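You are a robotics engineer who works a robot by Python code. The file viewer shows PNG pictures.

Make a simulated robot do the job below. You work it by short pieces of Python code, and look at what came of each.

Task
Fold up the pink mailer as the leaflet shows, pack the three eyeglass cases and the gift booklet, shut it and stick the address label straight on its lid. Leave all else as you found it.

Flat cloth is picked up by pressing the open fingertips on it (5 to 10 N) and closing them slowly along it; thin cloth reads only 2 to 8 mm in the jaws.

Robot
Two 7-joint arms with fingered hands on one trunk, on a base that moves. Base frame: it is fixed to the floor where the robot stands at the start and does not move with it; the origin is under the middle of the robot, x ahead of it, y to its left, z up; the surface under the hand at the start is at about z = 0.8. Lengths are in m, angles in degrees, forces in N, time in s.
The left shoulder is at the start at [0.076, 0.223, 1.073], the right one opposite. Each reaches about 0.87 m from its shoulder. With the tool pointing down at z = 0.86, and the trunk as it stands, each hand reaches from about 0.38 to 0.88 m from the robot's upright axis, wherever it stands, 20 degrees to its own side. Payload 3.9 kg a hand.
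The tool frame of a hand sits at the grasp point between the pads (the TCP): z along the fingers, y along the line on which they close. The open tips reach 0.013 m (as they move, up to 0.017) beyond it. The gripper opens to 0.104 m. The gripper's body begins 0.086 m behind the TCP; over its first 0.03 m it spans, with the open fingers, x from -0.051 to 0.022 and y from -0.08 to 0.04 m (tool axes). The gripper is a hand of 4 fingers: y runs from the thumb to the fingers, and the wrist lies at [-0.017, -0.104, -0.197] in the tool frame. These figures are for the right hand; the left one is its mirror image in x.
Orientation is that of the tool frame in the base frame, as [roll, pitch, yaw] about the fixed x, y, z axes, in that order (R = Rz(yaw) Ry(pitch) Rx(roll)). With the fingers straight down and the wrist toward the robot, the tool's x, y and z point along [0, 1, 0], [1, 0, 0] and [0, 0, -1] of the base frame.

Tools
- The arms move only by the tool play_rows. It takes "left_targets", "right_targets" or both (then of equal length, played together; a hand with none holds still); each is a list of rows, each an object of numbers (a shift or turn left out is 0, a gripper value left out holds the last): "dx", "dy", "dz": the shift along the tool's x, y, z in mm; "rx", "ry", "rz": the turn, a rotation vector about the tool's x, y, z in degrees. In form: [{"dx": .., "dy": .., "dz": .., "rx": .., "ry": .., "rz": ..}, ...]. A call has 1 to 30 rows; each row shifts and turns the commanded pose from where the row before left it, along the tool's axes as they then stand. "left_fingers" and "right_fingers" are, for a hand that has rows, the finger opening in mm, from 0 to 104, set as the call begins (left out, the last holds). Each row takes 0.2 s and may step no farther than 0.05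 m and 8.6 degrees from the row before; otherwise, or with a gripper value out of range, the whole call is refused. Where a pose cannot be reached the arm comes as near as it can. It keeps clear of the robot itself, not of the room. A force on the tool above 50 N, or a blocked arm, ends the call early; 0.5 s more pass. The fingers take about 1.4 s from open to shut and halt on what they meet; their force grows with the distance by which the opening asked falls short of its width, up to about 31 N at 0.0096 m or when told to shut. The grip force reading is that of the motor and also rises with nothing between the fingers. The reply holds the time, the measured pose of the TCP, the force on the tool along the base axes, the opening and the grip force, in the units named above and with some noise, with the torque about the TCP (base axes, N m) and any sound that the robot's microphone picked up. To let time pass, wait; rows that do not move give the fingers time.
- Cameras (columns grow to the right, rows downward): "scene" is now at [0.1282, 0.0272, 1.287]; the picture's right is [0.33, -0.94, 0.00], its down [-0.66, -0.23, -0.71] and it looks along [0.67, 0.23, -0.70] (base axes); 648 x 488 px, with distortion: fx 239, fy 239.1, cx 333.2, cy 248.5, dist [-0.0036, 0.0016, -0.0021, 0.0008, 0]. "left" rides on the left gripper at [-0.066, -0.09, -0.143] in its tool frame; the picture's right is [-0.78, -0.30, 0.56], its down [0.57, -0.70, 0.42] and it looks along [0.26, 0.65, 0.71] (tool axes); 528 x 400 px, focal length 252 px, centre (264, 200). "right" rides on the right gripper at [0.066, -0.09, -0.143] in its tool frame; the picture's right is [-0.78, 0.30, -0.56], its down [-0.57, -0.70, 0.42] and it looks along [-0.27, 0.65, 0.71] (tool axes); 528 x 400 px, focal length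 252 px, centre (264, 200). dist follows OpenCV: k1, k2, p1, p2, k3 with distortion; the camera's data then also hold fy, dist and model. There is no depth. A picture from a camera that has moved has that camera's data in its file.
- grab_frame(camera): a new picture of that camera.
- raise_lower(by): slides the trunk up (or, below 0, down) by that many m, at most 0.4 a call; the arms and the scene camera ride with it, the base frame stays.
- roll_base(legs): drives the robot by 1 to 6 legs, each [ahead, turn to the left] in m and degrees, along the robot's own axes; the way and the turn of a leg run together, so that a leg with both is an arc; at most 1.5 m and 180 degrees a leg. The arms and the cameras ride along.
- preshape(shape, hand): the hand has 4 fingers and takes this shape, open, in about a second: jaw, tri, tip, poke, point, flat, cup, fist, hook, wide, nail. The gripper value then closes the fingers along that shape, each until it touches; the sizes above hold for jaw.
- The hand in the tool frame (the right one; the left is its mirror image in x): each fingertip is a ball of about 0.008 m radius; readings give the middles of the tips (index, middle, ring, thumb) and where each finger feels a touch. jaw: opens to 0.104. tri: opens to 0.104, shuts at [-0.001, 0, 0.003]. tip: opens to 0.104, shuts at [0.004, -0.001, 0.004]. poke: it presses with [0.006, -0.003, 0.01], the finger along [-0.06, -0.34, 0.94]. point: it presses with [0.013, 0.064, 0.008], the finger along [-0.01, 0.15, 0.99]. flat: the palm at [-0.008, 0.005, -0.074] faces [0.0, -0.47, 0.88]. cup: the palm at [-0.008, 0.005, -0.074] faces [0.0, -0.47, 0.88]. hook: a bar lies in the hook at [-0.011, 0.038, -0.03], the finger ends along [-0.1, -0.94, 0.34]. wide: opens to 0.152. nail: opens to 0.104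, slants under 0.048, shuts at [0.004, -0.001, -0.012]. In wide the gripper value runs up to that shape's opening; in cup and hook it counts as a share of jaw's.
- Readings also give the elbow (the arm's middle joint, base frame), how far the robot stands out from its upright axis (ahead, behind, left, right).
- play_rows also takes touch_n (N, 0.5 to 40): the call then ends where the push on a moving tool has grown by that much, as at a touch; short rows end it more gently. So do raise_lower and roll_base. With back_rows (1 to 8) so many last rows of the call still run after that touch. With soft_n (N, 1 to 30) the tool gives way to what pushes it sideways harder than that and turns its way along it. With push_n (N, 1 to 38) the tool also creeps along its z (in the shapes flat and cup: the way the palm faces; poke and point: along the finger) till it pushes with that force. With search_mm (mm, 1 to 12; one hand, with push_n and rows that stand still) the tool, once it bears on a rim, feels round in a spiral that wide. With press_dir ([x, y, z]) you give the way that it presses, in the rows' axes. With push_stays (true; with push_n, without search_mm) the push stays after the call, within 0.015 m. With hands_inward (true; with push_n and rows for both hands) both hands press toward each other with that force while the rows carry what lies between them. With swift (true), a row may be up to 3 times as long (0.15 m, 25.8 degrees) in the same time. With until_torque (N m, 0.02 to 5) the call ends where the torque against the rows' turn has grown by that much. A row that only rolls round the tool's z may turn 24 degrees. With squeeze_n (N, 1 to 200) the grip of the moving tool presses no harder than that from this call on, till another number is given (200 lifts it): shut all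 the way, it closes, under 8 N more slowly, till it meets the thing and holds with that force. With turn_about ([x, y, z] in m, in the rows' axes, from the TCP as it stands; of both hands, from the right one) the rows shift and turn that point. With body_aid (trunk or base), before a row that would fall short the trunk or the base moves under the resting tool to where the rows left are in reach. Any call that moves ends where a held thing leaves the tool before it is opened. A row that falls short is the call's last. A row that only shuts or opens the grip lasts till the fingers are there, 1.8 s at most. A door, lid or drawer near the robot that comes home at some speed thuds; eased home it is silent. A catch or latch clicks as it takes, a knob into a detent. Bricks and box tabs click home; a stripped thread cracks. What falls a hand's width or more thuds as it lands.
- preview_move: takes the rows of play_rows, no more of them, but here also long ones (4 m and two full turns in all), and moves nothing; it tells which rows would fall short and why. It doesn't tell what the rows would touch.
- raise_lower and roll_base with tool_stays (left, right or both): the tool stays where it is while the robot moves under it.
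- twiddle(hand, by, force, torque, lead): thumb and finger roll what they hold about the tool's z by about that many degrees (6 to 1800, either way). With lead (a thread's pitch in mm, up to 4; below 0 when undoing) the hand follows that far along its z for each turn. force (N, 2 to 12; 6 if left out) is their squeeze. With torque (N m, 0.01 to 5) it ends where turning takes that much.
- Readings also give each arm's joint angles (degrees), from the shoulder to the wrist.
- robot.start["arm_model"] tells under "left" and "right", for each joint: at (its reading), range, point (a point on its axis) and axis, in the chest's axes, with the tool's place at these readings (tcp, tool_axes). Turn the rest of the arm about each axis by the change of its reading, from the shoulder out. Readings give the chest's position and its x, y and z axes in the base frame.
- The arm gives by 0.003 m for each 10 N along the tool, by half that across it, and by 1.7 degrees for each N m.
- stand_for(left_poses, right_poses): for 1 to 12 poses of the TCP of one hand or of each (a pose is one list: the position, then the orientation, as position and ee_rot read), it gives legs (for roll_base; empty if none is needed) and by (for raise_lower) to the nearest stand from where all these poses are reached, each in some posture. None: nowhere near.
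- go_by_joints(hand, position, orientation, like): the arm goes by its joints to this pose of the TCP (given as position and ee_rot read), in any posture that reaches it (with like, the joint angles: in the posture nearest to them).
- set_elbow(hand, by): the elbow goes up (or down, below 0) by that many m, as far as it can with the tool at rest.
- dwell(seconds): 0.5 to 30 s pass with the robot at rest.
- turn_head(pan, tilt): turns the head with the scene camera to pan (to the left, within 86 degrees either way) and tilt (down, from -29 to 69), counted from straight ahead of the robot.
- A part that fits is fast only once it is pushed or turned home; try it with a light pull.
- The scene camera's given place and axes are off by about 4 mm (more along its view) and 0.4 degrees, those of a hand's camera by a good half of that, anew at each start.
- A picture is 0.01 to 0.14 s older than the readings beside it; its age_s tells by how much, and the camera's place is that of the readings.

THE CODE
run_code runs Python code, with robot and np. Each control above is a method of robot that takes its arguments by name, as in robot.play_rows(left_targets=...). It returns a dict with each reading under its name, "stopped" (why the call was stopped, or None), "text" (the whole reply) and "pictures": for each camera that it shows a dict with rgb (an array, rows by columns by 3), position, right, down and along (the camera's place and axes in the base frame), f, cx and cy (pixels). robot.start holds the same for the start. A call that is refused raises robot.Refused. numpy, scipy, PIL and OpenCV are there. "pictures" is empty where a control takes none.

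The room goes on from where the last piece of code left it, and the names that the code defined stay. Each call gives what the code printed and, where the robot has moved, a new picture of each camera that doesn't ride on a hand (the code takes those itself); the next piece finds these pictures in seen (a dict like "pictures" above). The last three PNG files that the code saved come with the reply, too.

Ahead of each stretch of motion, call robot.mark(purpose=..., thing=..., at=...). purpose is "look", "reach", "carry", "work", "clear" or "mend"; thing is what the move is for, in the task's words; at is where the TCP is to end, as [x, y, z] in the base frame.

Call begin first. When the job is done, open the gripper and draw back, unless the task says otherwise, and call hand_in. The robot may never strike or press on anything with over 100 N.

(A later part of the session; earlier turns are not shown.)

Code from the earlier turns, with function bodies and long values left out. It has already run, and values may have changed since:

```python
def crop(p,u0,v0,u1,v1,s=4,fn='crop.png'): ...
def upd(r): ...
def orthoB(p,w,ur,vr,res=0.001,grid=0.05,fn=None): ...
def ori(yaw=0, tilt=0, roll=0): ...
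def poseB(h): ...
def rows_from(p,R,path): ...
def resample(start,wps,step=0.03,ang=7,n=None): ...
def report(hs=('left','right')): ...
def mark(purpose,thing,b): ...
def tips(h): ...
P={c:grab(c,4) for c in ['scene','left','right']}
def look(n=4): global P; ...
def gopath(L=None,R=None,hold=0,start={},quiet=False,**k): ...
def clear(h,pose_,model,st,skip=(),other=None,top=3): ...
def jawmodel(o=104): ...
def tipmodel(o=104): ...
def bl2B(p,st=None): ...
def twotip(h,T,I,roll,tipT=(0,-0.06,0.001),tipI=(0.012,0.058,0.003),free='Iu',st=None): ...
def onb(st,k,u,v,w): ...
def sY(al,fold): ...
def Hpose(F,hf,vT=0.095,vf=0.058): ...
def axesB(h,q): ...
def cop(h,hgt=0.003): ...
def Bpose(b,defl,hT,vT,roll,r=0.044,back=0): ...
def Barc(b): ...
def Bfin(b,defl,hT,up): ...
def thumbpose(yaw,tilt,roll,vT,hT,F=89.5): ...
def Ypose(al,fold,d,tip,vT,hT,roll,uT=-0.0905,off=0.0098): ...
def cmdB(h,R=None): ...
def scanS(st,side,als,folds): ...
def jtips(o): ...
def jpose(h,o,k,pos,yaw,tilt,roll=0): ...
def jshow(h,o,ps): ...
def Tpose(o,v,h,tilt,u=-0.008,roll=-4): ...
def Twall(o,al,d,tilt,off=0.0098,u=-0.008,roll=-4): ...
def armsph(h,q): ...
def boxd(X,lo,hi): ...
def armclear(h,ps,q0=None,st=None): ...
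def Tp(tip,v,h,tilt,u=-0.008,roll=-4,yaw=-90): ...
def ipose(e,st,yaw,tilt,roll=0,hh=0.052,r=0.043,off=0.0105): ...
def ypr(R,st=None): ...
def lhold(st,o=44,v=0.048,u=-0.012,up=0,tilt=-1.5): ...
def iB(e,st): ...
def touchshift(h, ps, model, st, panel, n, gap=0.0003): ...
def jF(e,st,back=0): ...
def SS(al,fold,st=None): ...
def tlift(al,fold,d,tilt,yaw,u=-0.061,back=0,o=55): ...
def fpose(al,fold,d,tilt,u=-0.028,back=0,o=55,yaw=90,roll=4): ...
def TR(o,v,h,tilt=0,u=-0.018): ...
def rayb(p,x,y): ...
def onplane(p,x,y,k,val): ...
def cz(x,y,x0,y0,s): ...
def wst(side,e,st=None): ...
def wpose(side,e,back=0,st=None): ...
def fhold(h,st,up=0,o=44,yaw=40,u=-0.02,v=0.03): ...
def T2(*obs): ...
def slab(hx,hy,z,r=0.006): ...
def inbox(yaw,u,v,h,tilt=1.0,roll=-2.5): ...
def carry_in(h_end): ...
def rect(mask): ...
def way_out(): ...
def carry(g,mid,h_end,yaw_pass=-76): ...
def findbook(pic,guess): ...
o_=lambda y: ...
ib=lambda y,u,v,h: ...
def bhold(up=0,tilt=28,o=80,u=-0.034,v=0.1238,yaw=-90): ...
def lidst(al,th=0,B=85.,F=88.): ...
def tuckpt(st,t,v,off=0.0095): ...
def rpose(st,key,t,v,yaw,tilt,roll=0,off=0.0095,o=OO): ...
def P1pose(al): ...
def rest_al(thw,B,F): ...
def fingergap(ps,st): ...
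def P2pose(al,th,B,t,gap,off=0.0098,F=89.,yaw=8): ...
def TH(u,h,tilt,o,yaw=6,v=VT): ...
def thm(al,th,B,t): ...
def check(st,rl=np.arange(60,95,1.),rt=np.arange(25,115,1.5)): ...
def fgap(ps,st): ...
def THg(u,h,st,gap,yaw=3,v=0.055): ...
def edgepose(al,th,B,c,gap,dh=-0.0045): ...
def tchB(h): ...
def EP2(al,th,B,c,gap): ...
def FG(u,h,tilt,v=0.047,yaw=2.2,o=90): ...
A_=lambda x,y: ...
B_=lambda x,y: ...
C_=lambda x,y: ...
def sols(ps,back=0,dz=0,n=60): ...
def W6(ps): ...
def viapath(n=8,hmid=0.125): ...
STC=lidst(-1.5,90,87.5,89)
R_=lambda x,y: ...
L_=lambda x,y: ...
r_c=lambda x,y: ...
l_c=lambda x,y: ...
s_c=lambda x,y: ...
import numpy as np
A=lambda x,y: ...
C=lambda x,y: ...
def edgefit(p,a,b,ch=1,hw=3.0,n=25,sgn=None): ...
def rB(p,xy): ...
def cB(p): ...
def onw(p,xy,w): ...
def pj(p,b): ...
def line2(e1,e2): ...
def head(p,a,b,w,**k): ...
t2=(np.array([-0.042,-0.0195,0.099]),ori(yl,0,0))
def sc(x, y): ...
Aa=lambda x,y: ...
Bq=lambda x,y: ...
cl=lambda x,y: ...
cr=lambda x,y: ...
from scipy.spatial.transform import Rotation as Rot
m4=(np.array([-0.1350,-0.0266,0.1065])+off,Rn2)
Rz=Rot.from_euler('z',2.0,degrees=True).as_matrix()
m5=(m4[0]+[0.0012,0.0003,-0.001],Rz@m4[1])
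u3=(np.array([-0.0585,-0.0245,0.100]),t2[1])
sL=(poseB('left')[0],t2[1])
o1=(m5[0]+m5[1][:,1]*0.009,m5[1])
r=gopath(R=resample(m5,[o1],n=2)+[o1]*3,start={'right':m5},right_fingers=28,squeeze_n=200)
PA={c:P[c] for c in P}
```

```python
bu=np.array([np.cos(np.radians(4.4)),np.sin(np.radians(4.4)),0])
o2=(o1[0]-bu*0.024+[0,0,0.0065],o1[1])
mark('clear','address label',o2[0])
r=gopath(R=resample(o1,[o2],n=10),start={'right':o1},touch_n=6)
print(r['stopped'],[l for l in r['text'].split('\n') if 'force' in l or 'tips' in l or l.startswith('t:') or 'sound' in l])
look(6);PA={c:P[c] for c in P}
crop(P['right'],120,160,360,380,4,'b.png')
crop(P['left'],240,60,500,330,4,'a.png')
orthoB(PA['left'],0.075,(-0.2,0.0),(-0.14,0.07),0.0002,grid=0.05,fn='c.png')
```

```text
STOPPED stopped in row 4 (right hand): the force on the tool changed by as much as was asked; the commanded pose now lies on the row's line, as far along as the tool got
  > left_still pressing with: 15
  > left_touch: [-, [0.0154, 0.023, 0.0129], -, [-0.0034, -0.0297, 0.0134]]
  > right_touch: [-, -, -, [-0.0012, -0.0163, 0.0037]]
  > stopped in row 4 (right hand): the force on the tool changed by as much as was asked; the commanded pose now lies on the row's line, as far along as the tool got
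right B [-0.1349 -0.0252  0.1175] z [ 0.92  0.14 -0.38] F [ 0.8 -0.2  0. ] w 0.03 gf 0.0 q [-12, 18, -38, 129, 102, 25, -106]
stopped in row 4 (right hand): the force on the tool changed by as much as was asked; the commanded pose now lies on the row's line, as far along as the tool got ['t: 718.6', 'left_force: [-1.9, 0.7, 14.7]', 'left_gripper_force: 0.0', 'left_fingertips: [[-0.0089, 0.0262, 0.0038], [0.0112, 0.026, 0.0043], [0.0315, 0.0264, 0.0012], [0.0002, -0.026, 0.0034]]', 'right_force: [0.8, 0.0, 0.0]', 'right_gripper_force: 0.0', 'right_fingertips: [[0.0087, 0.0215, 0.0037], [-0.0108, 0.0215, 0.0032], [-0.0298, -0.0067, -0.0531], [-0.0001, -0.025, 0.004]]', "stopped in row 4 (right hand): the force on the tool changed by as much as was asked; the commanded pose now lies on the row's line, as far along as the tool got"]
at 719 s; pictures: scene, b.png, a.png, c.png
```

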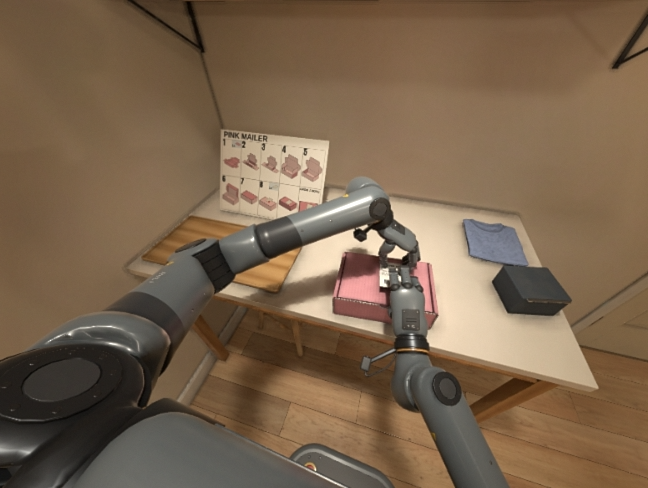

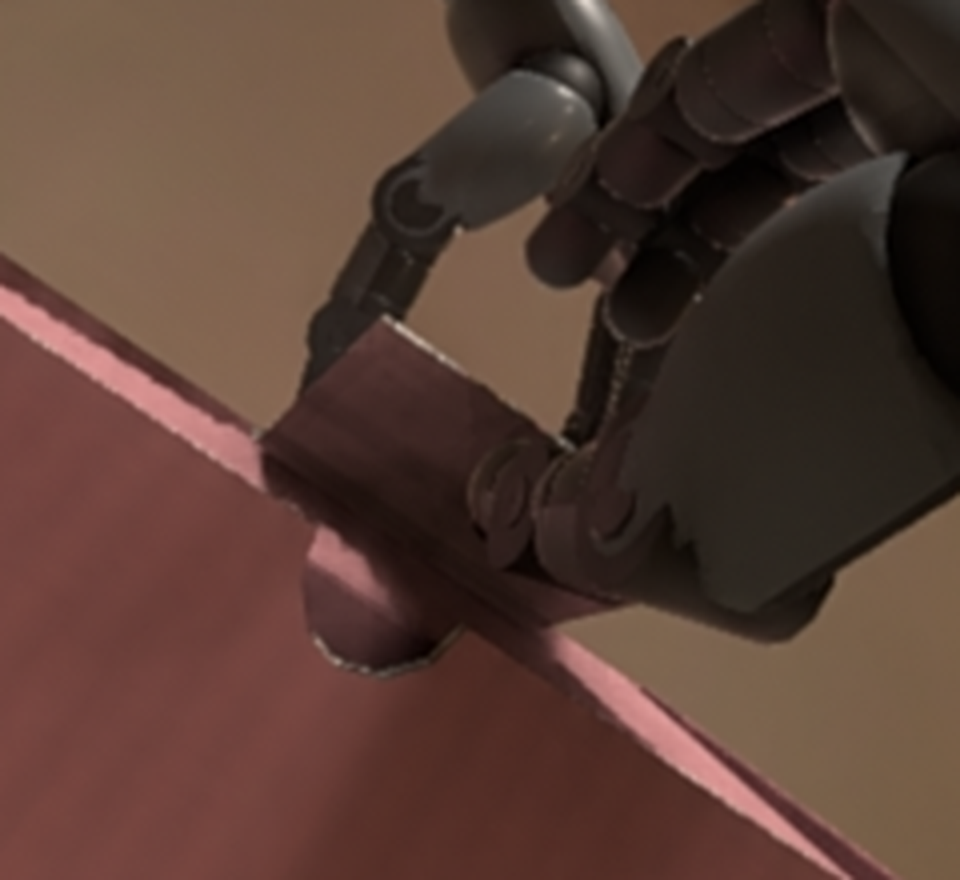

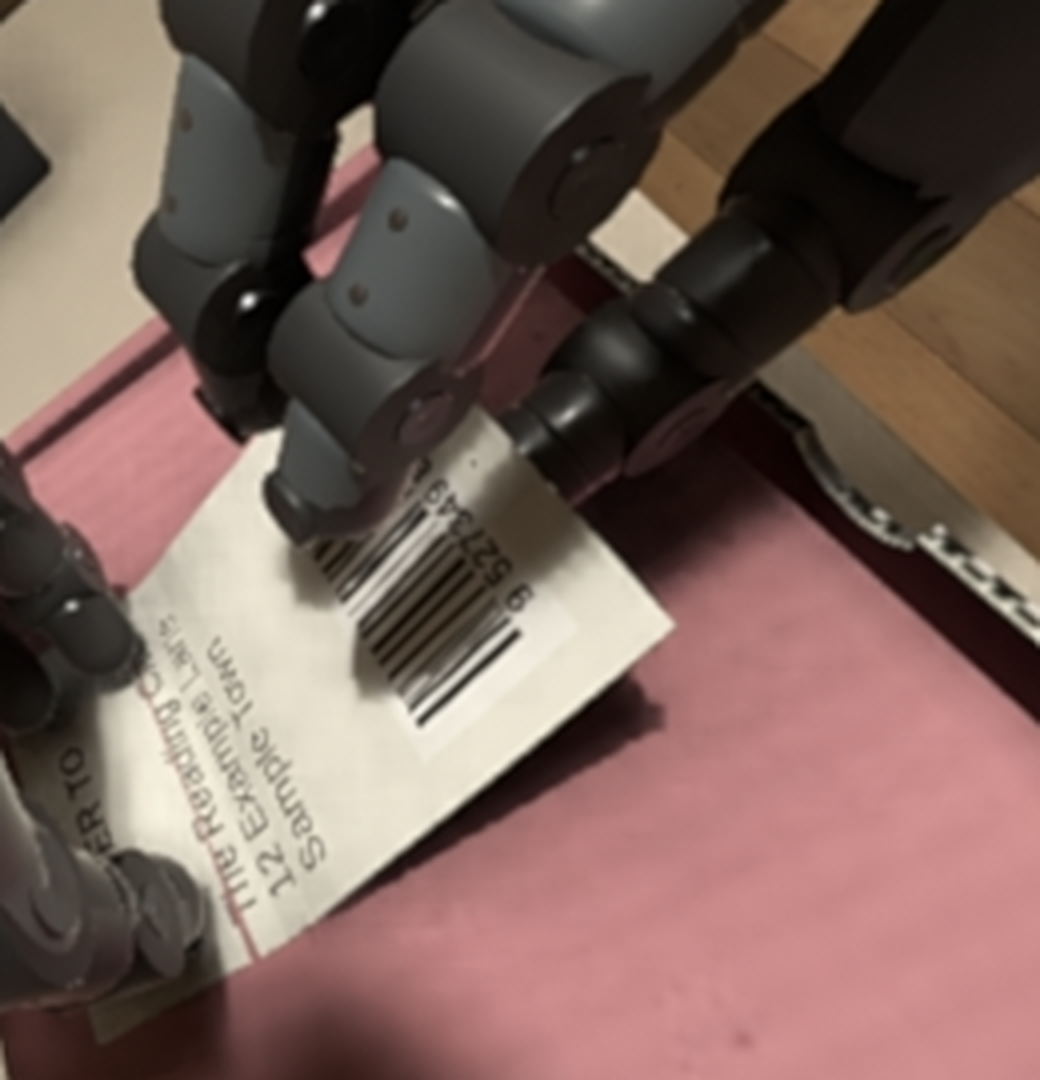

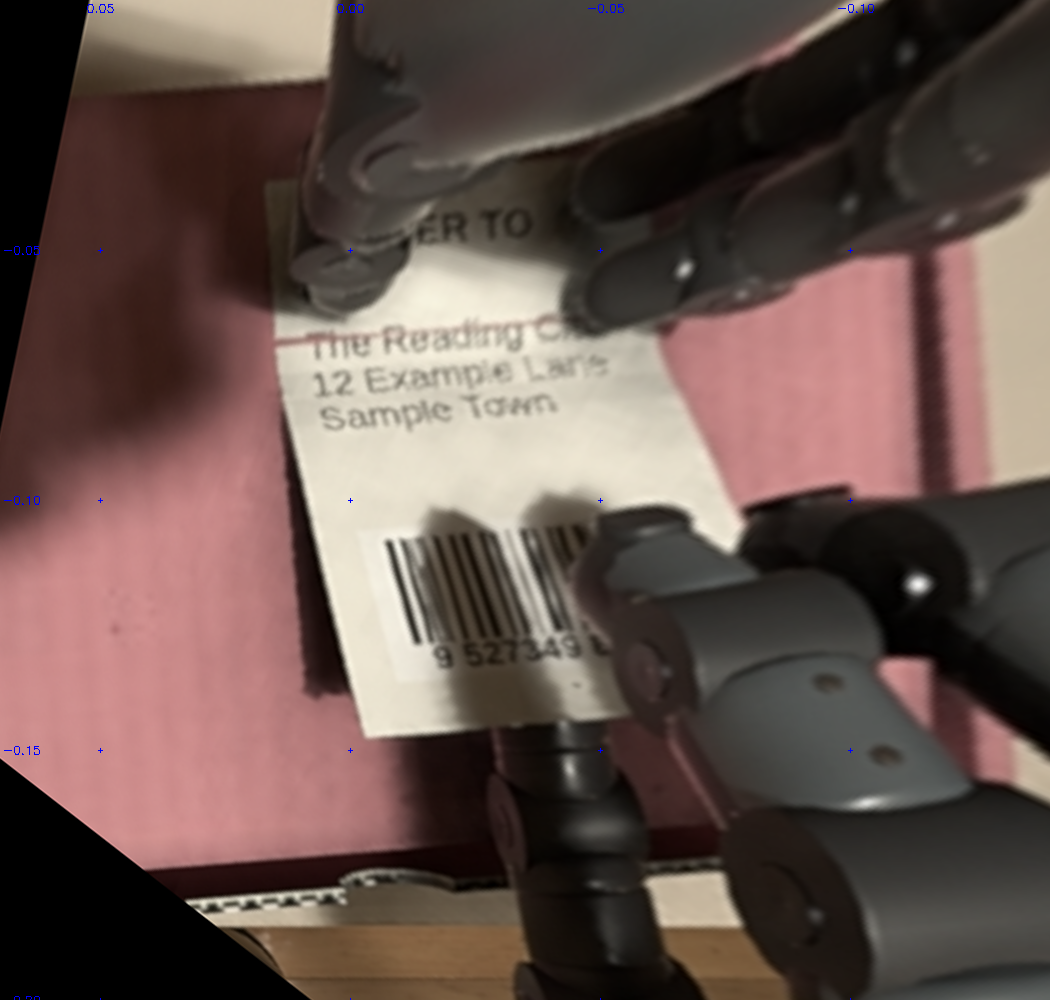

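```python
L=PA['left']
Aa=lambda x,y:(PA['left'],*cz(x,y,240,60,4))
Bq=lambda x,y:(PA['right'],*cz(x,y,120,160,4))
nl=T2(Aa(676,627),Bq(386,316))
pR,RR=poseB('right'); tp=tips('right'); print('thumb tip',tp[3],'nl tool',RR.T@(nl-pR))
# label plane of near part: through nl, hinge at lid
hl=np.array([-0.0735,0.0135,0.0755]); e1=(hl-nl)/np.linalg.norm(hl-nl); e2=np.array([-np.sin(np.radians(4.2)),np.cos(np.radians(4.2)),0]); n=np.cross(e1,e2); n/=np.linalg.norm(n)
def onlab(x,y):
    d=rB(L,cz(x,y,240,60,4));c=cB(L);return c+d*((nl-c)@n)/(d@n)
dot=onlab(474,463); print('dot',dot,'rel thumb tip (tool)',RR.T@(dot-tp[3]),'from near edge',(dot-nl)@e1,'slope',np.degrees(np.arcsin(e1[2])))
print('tip centre below plane',(tp[3]-nl)@n,'from near edge',(tp[3]-nl)@e1,'from left edge',(tp[3]-nl)@e2)
g=np.clip((PA['right']['rgb'].astype(float)/255)**0.5*330,0,255)
crop(dict(PA['right'],rgb=g.astype(np.uint8)),220,250,300,320,13,'b.png')
g=np.clip((L['rgb'].astype(float)/255)**0.6*270,0,255)
crop(dict(L,rgb=g.astype(np.uint8)),335,130,435,205,11,'a.png')
print(pj(L,tp[3]),pj(PA['right'],tp[3]))
g=np.clip((PA['right']['rgb'].astype(float)/255)**0.5*300,0,255)
crop(dict(PA['right'],rgb=g.astype(np.uint8)),150,120,420,350,4,'c.png')
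```

```text
[-0.1446  0.01    0.1048] [[0.7, 1.2], [1.0, 0.2]]
thumb tip [-0.14027918 -0.02787011  0.09289972] nl tool [ 0.03712726 -0.01084975  0.00081532]
dot [-0.13596707 -0.0267856   0.10234166] rel thumb tip (tool) [-0.00029846  0.0104183   0.00053896] from near edge 0.007236045674003807 slope -22.354606730722733
tip centre below plane -0.010398264119257164 from near edge 0.006795009853670403 from left edge -0.038117586640457654
[368.37963347 177.71929876] [252.92095315 288.0132492 ]
at 719 s; pictures: b.png, a.png, c.png
```

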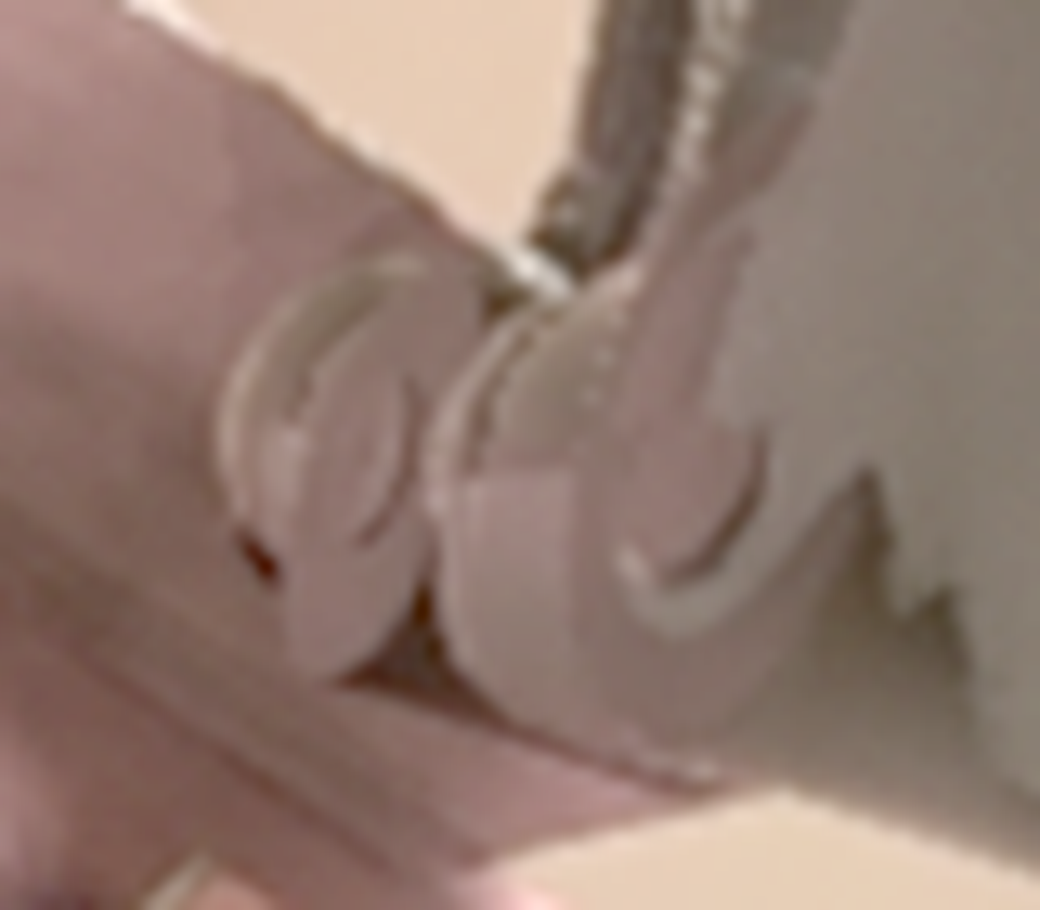

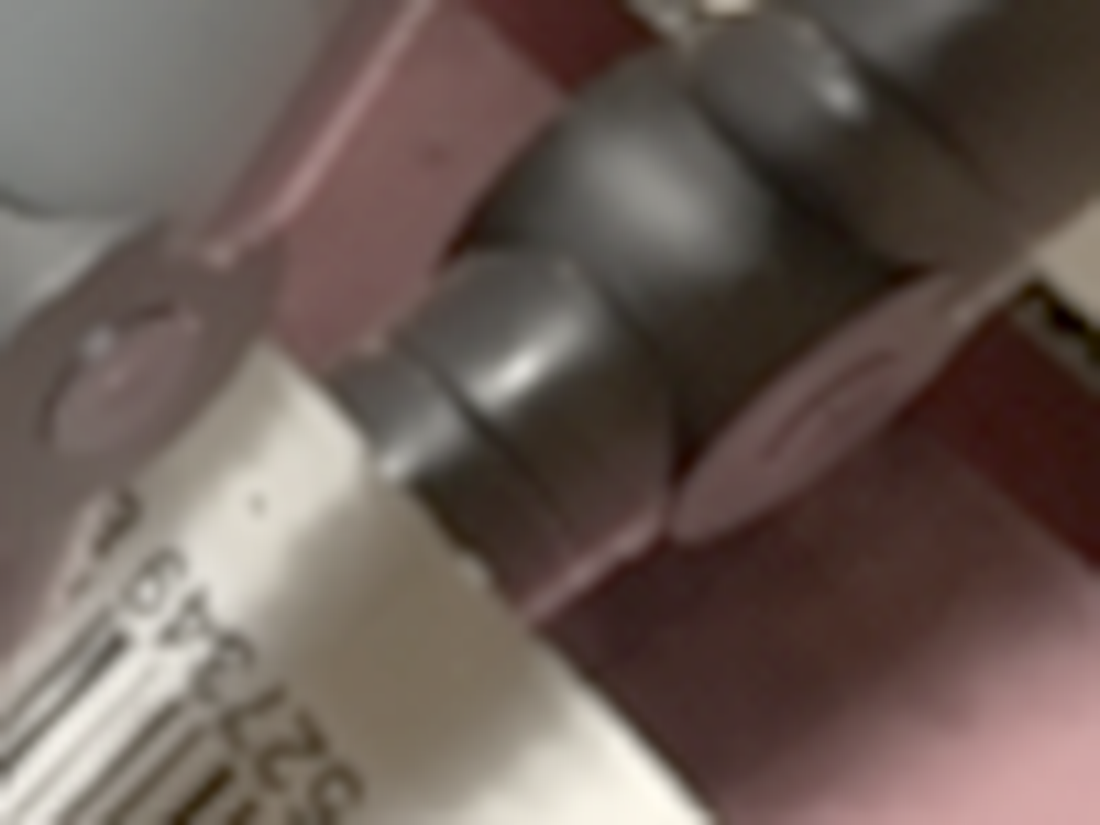

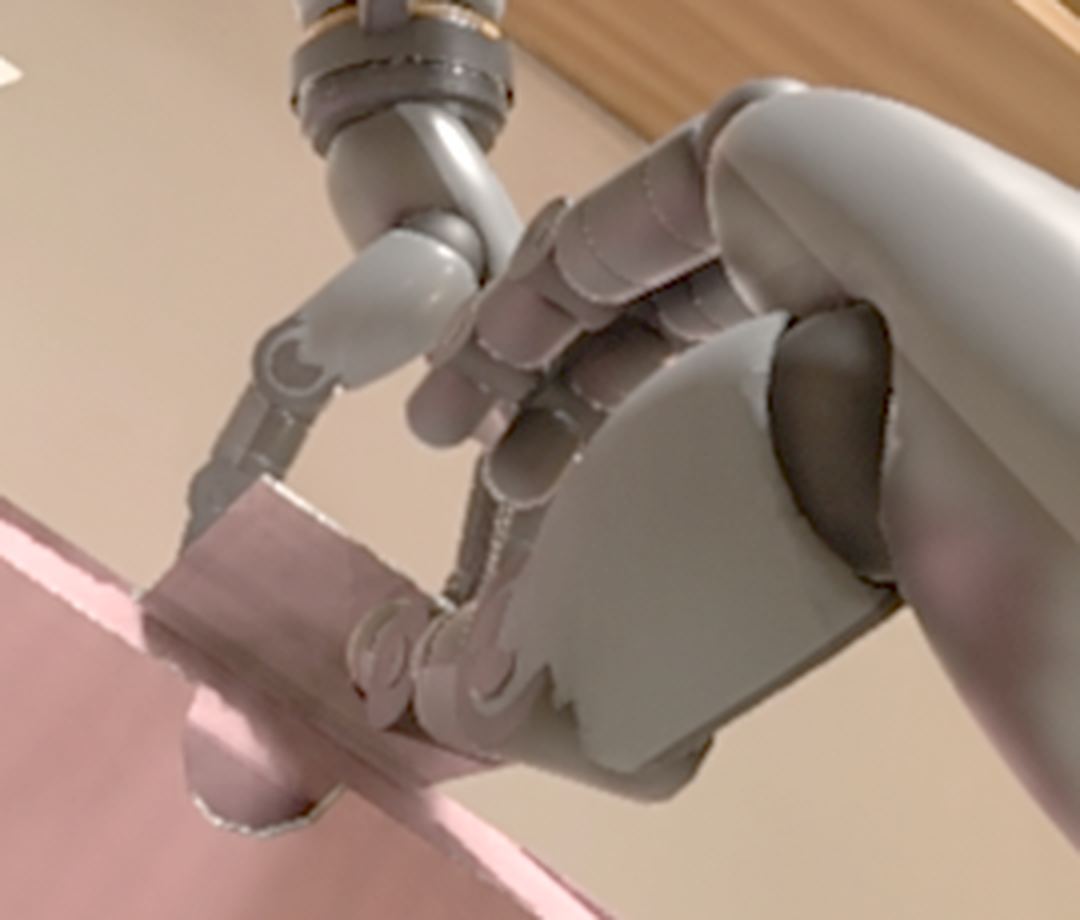

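```python
sR=(poseB('right')[0],o1[1]); th=tips('right')[3]; tl=sR[1].T@(th-sR[0])
bv=np.array([-bu[1],bu[0],0])
def thp(back,up,pitch):
    R_n=Rot.from_rotvec(bv*np.radians(pitch)).as_matrix()@sR[1]
    return (th-bu*back+[0,0,up]-R_n@tl,R_n)
for pitch in (0,8,14,20):
    e=thp(0.022,0.005,pitch)
    print(pitch,np.round(e[0],4),np.round(e[1][:,2],2),clear('right',e,jawmodel(30),STC,top=2),robot.preview_move(right_targets=rows_from(sR[0],sR[1],resample(sR,[e],n=11)))['text'].split('\n')[0][:150])
print(robot.start['arm_model']['right']['joints'][4] if 'joints' in robot.start['arm_model']['right'] else robot.start['arm_model']['right'])
```

```text
0 [-0.1569 -0.0269  0.1225] [ 0.92  0.14 -0.38] [('ttip-lid', 19), ('thumb-F', 20)] every row is in reach
8 [-0.1535 -0.0266  0.1215] [ 0.85  0.13 -0.5 ] [('ttip-lid', 19), ('ttip-F', 21)] every row is in reach
14 [-0.1511 -0.0264  0.1204] [ 0.8   0.13 -0.59] [('ttip-lid', 20), ('ttip-F', 21)] every row is in reach
20 [-0.1488 -0.0263  0.1191] [ 0.73  0.12 -0.67] [('ttip-lid', 20), ('ttip-tuck', 21)] every row is in reach
{'at': [90.85, 52.94, -53.75, 105.09, -108.99, 96.41, -112.41], 'range': [[-66.0, 170.0], [-23.0, 147.0], [-147.0, 147.0], [2.0, 144.0], [-164.0, 164.0], [-115.0, 115.0], [-172.0, 172.0]], 'point': [[0.0698, -0.1537, 0.0001], [0.0904, -0.217, 0.02], [0.1608, -0.2651, 0.036], [0.3388, -0.3535, 0.0845], [0.3914, -0.263, 0.1274], [0.4004, -0.0267, 0.1666], [0.4335, -0.0267, 0.1227]], 'axis': [[0.0, -0.9554, 0.2954], [0.015, -0.2954, -0.9553], [0.8114, -0.5547, 0.1843], [-0.3575, -0.2217, 0.9072], [0.2352, 0.9187, 0.3172], [-0.7383, 0.3812, -0.5565], [0.6019, 0.0001, -0.7986]], 'slides': [False, False, False, False, False, False, False], 'tcp': [0.5049, -0.0098, -0.0299], 'tool_axes': [[-0.0002, 1.0, 0.0], [1.0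, 0.0002, 0.0001], [0.0001, 0.0, -1.0]]}
at 719 s; pictures: scene
```

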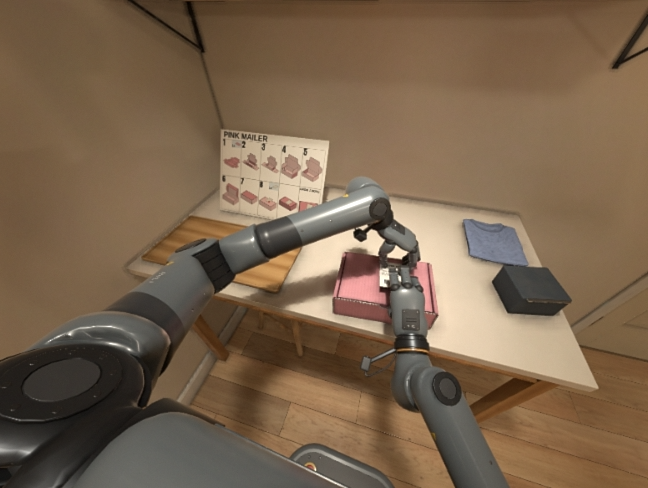

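```python
mark('work','address label',tuple(poseB('left')[0]))
r=robot.play_rows(left_targets=[{}]*3,push_n=20,push_stays=True); upd(r)
e1_=thp(0.008,0.002,15); e2_=thp(0.024,0.005,20)
mark('clear','address label',e2_[0])
r=gopath(R=resample(sR,[e1_],n=6)+resample(e1_,[e2_],n=8),start={'right':sR},touch_n=10.5)
print(r['stopped'],[l for l in r['text'].split('\n') if 'force' in l or 'tips' in l or l.startswith('t:') or 'sound' in l])
look(6);PA={c:P[c] for c in P}
crop(P['right'],120,160,360,380,4,'b.png')
crop(P['left'],240,60,500,330,4,'a.png')
orthoB(PA['left'],0.075,(-0.2,0.0),(-0.14,0.07),0.0002,grid=0.05,fn='c.png')
```

```text
> left_still pressing with: 20
  > left_touch: [[-0.012, 0.0253, 0.0137], -, -, [-0.0039, -0.03, 0.0127]]
right B [-0.1489 -0.025   0.1163] z [ 0.74  0.13 -0.67] F [-0.5 -0.5 -0.1] w 0.0288 gf 0.2 q [0, 29, -35, 136, 152, 46, -135]
None ['t: 724.0', 'left_force: [-1.4, 0.8, 19.3]', 'left_gripper_force: 2.1', 'left_fingertips: [[-0.009, 0.0243, 0.0041], [0.0111, 0.0255, 0.0036], [0.0315, 0.0264, 0.0012], [-0.0002, -0.0272, 0.0032]]', 'right_force: [-0.4, -0.6, -0.1]', 'right_gripper_force: 0.2', 'right_fingertips: [[0.0087, 0.0215, 0.0037], [-0.0108, 0.0215, 0.0032], [-0.0298, -0.0067, -0.0531], [-0.0003, -0.0226, 0.0032]]']
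at 724 s; pictures: scene, b.png, a.png, c.png
```

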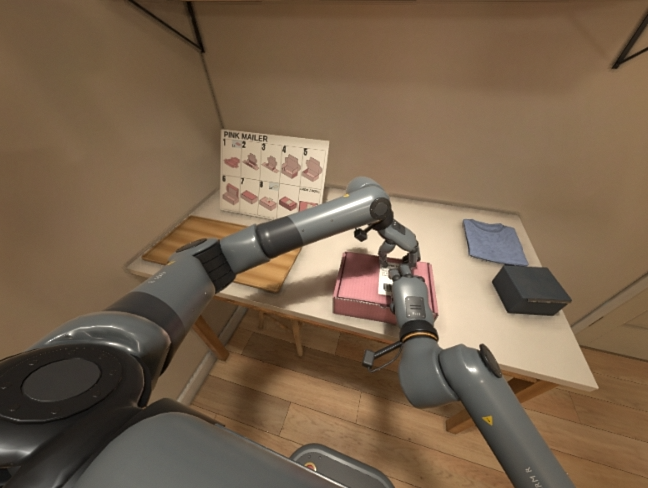

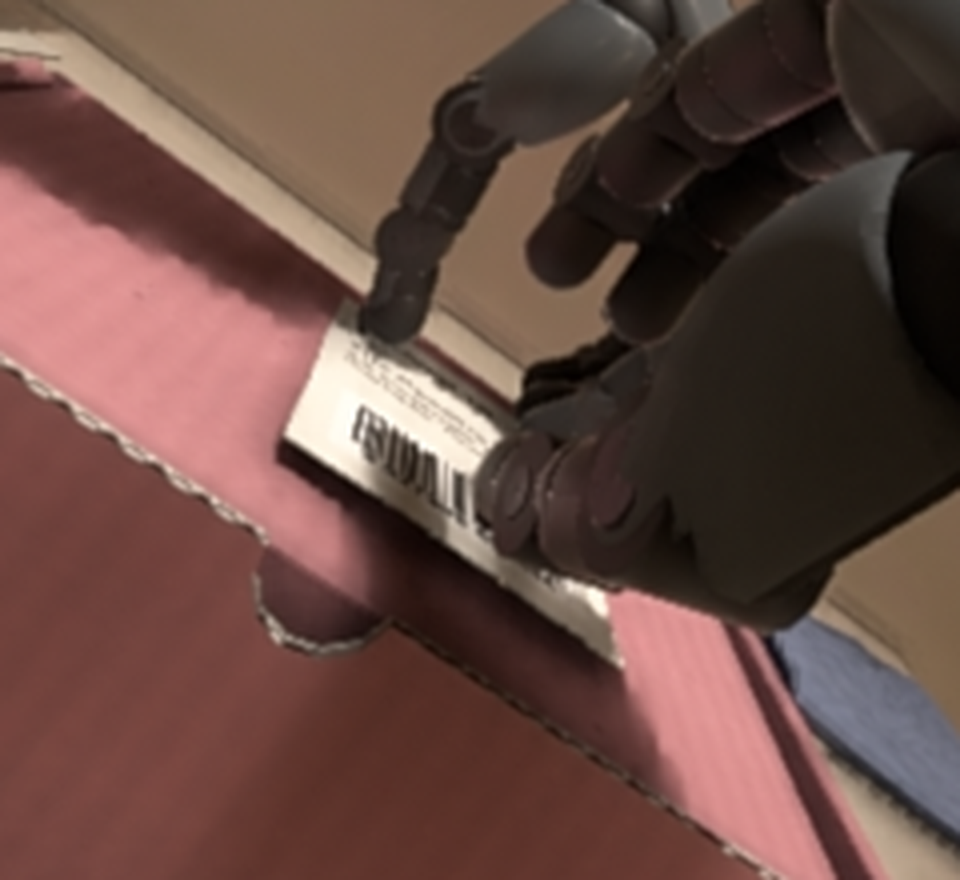

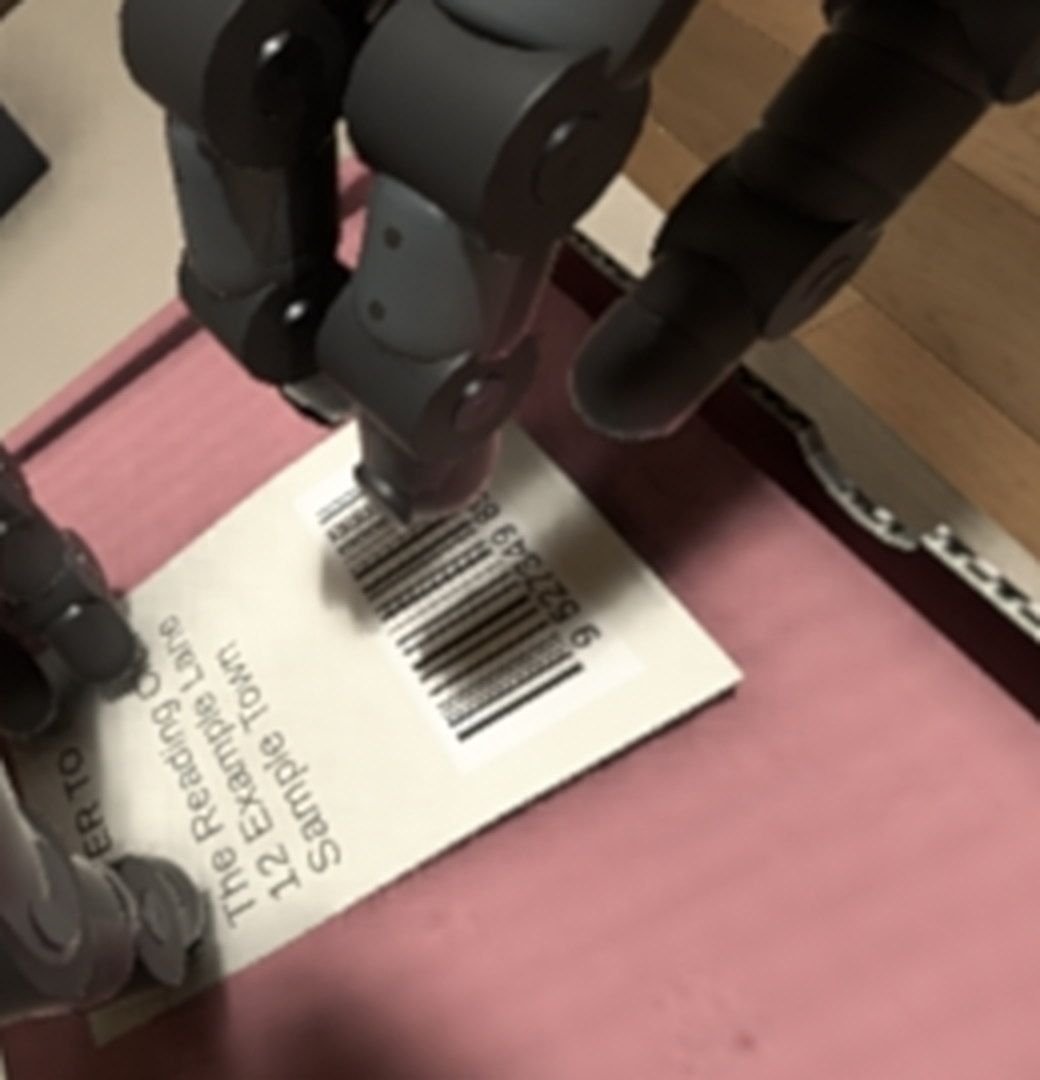

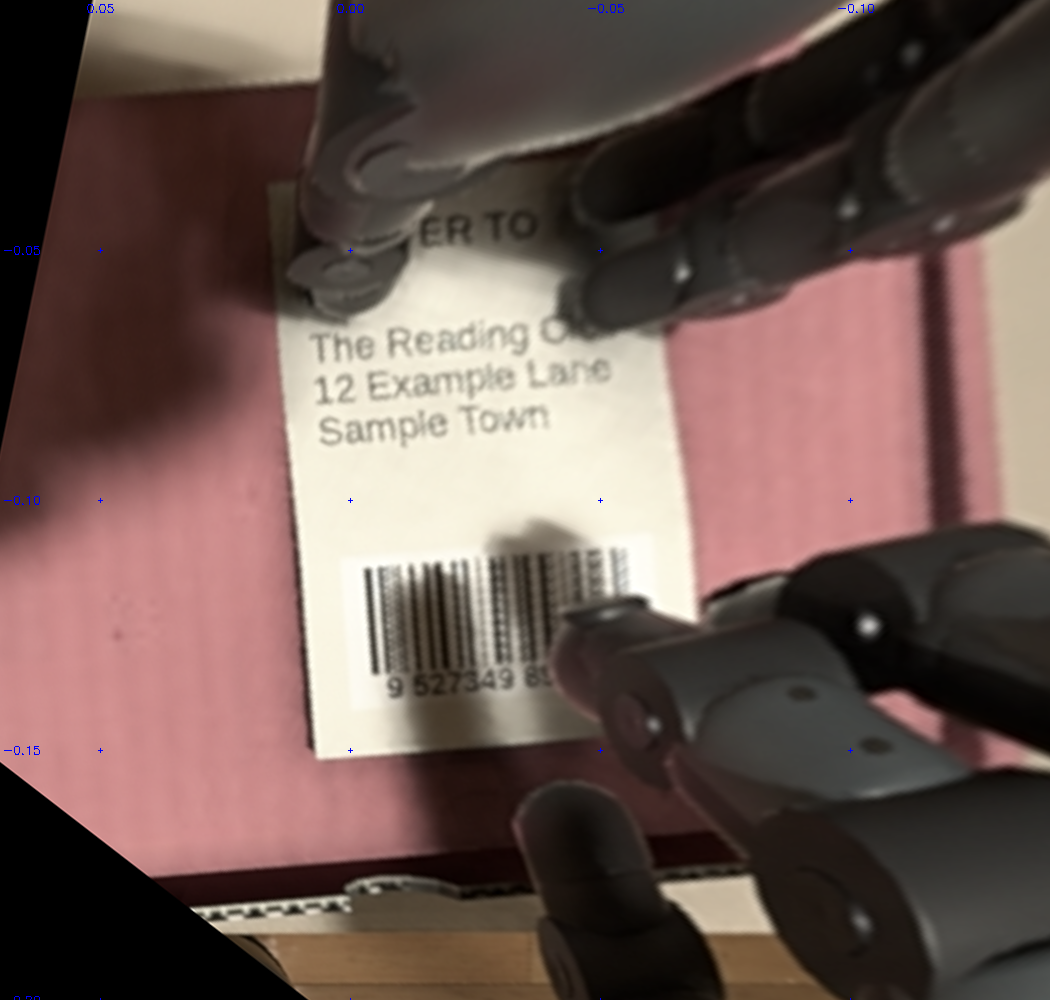

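```python
sR=(poseB('right')[0],e2_[1])
for name,W in {'a':[(np.array([-0.150,-0.045,0.150]),ori(9,52,-3)),(np.array([-0.148,-0.12,0.175]),ori(16,54,0)),(np.array([-0.14,-0.25,0.19]),ori(26,52,0))]}.items():
    pr=resample(sR,W[:1],0.014,4)+resample(W[0],W[1:],0.035,5)
    txt=robot.preview_move(right_targets=rows_from(sR[0],sR[1],pr))['text'].split('\n')[0]
    print(len(pr),txt[:250])
    print([clear('right',w,jawmodel(min(70,28+15*(i+1))),STC,top=1) for i,w in enumerate(pr)])
assert txt.startswith('every')
mark('clear','address label',W[-1][0])
r=gopath(R=pr,start={'right':sR},right_fingers=70)
lastR=W[-1]
```

```text
10 every row is in reach
[[('ttip-F', 22)], [('ttip-F', 25)], [('ttip-F', 30)], [('ttip-F', 39)], [('ttip-F', 49)], [('ttip-sR', 56)], [('ttip-sR', 67)], [('ttip-sR', 87)], [('ttip-sR', 112)], [('ttip-sR', 139)]]
  > left_still pressing with: 20
  > left_touch: [[-0.0114, 0.025, 0.013], -, -, [-0.0039, -0.0302, 0.0131]]
right B [-0.1407 -0.2512  0.1896] z [ 0.71  0.35 -0.61] F [ 0.5 -0.5 -0.6] w 0.0687 gf 0.1 q [-24, 81, 10, 136, 144, 7, -68]
at 727 s; pictures: scene
```

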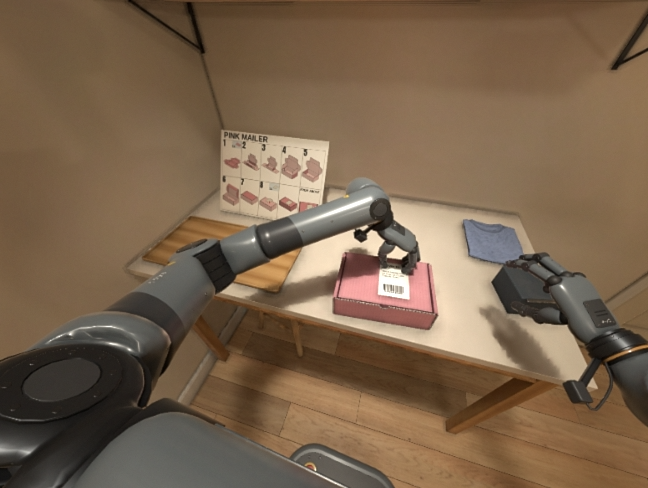

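```python
mark('work','address label',(-0.0955,-0.026,0.0865))
r=robot.play_rows(left_targets=[{},{}]+[dict(dx=-5.5)]*7+[{}],push_n=10,push_stays=True)
upd(r);report(('left',));print(r['stopped'])
print([l for l in r['text'].split('\n') if l.startswith('left') and ('force' in l or 'touch' in l) or l.startswith('t:') or 'sound' in l or 'press' in l])
look(6);PA={c:P[c] for c in P}
orthoB(PA['left'],0.075,(-0.22,0.0),(-0.14,0.07),0.00025,grid=0.05,fn='a.png')
orthoB(PA['scene'],0.0765,(-0.25,0.03),(-0.17,0.17),0.0003,grid=0.05,fn='b.png')
```

```text
left B [-0.094  -0.0259  0.0867] z [ 0.01  0.   -1.  ] F [3.  0.1 9. ] w 0.036 gf 0.7 q [49, 40, -47, 104, 78, -68, -22]
None
['t: 728.9', 'left_force: [2.9, 0.8, 9.0]', 'left_still pressing with: 10', 'left_gripper_force: 0.7', 'left_touch: [[-0.0135, 0.0248, 0.0129], [0.0158, 0.0227, 0.0123], -, [-0.0018, -0.0283, 0.0117]]']
at 729 s; pictures: scene, a.png, b.png
```

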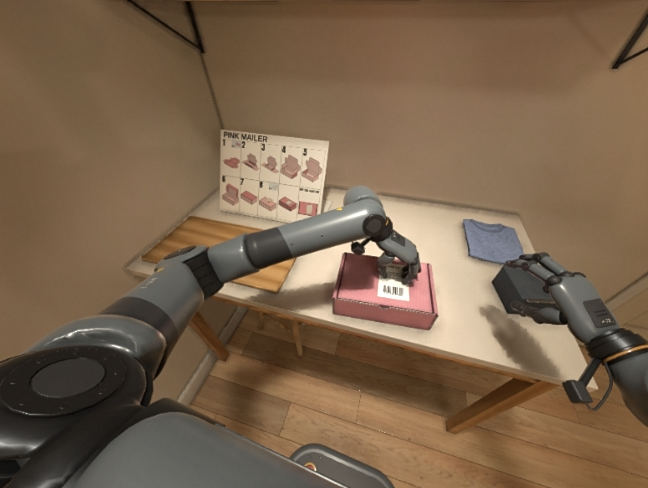

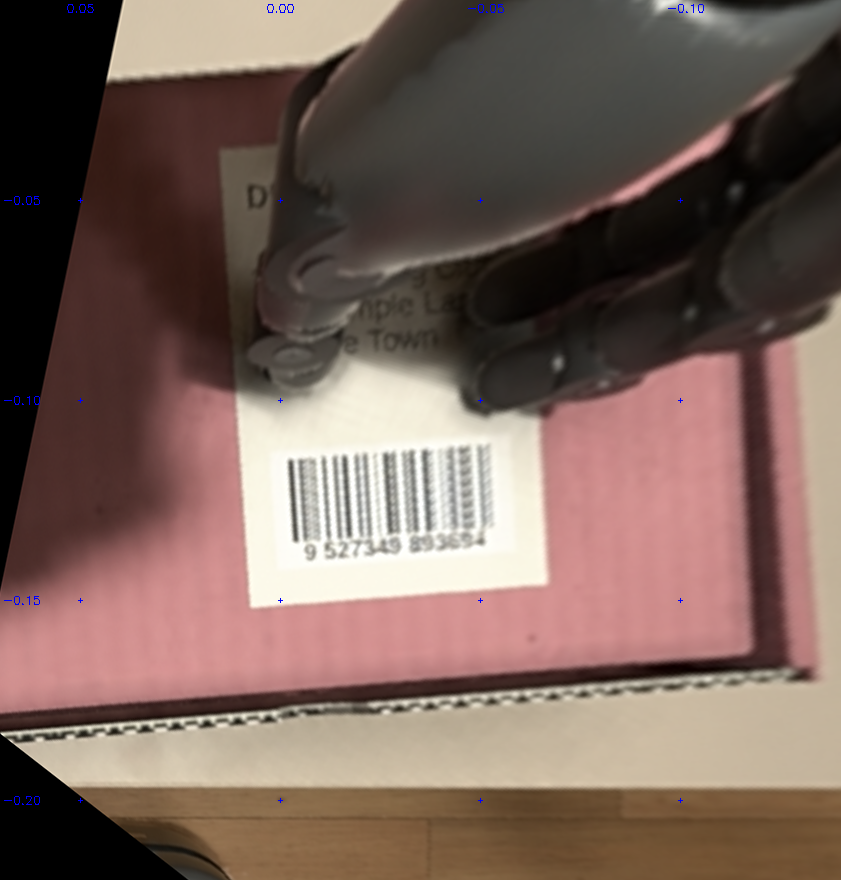

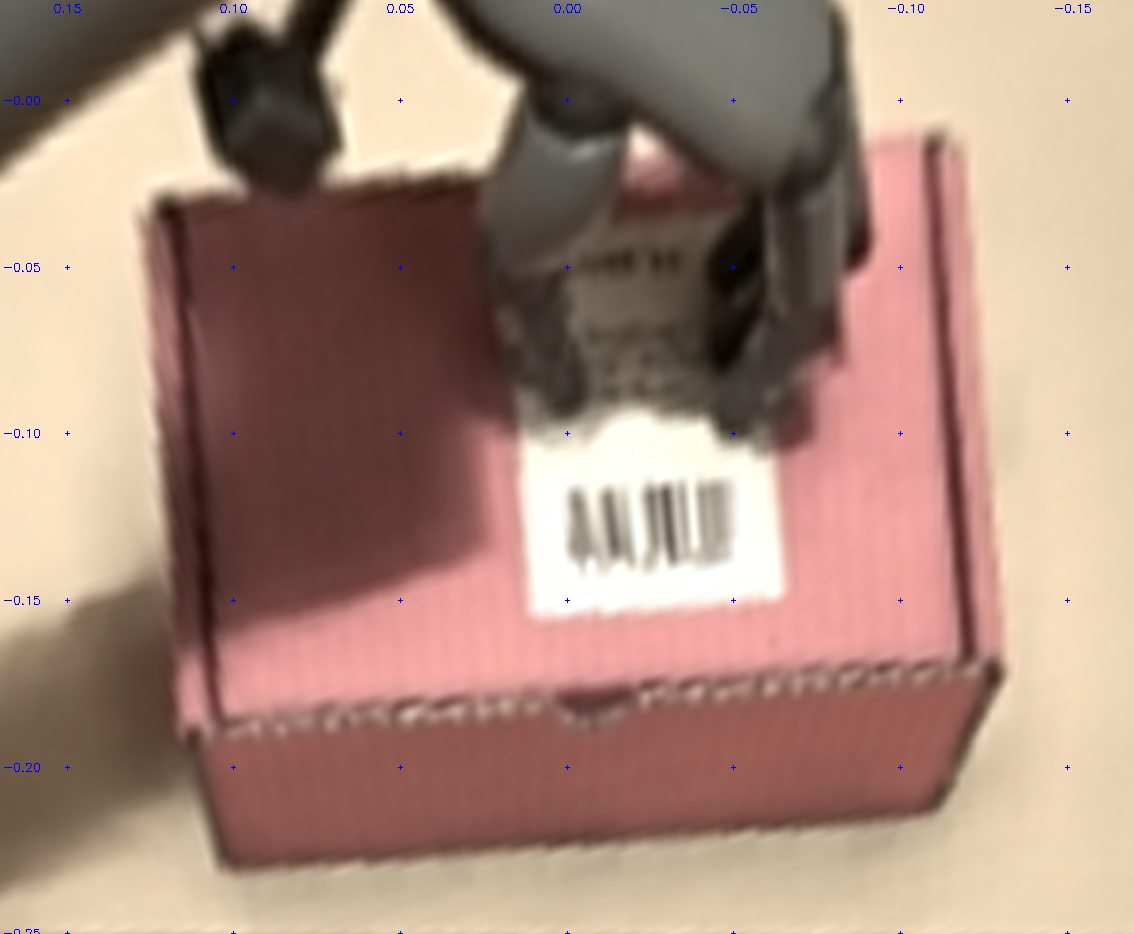

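```python
mark('work','address label',(-0.131,-0.029,0.0855))
r=robot.play_rows(left_targets=[dict(dx=-6)]*6+[{}]*3,push_n=11,push_stays=True)
upd(r);report(('left',));print(r['stopped'])
print([l for l in r['text'].split('\n') if l.startswith('left') and ('force' in l or 'touch' in l) or l.startswith('t:') or 'sound' in l or 'press' in l])
assert r['stopped'] is None
mark('work','address label',(-0.053,-0.023,0.088))
r=robot.play_rows(left_targets=[{},{}]+[dict(dx=7)]*11+[{}],left_fingers=8,push_n=10)
upd(r);report(('left',));print(r['stopped'])
print([l for l in r['text'].split('\n') if l.startswith('left') and ('force' in l or 'touch' in l) or l.startswith('t:') or 'sound' in l or 'press' in l])
look(6);PA={c:P[c] for c in P}
orthoB(PA['left'],0.075,(-0.22,0.0),(-0.14,0.07),0.00025,grid=0.05,fn='a.png')
orthoB(PA['scene'],0.0765,(-0.25,0.03),(-0.17,0.17),0.0003,grid=0.05,fn='b.png')
```

```text
left B [-0.1278 -0.0295  0.0854] z [ 0.01  0.   -1.  ] F [ 3.4  1.3 12.2] w 0.0361 gf 0.7 q [46, 43, -47, 112, 74, -68, -17]
None
['t: 730.9', 'left_force: [3.0, 2.0, 12.2]', 'left_mean force: [3.33, 1.09, 10.72]', 'left_still pressing with: 11', 'left_gripper_force: 0.7', 'left_touch: [[-0.0121, 0.0262, 0.0128], [0.015, 0.0218, 0.0116], -, [-0.0011, -0.0286, 0.012]]']
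left B [-0.1306 -0.0295  0.0838] z [ 0.01 -0.   -1.  ] F [-0.4 -0.5  2.2] w 0.0096 gf 31.3 q [45, 43, -47, 112, 74, -68, -17]
stopped in row 3 (left hand): the held thing left the tool; the commanded pose is now the measured one
['t: 732.2', 'left_force: [-0.3, -0.6, 2.2]', 'left_gripper_force: 31.3']
at 732 s; pictures: scene, a.png, b.png
```

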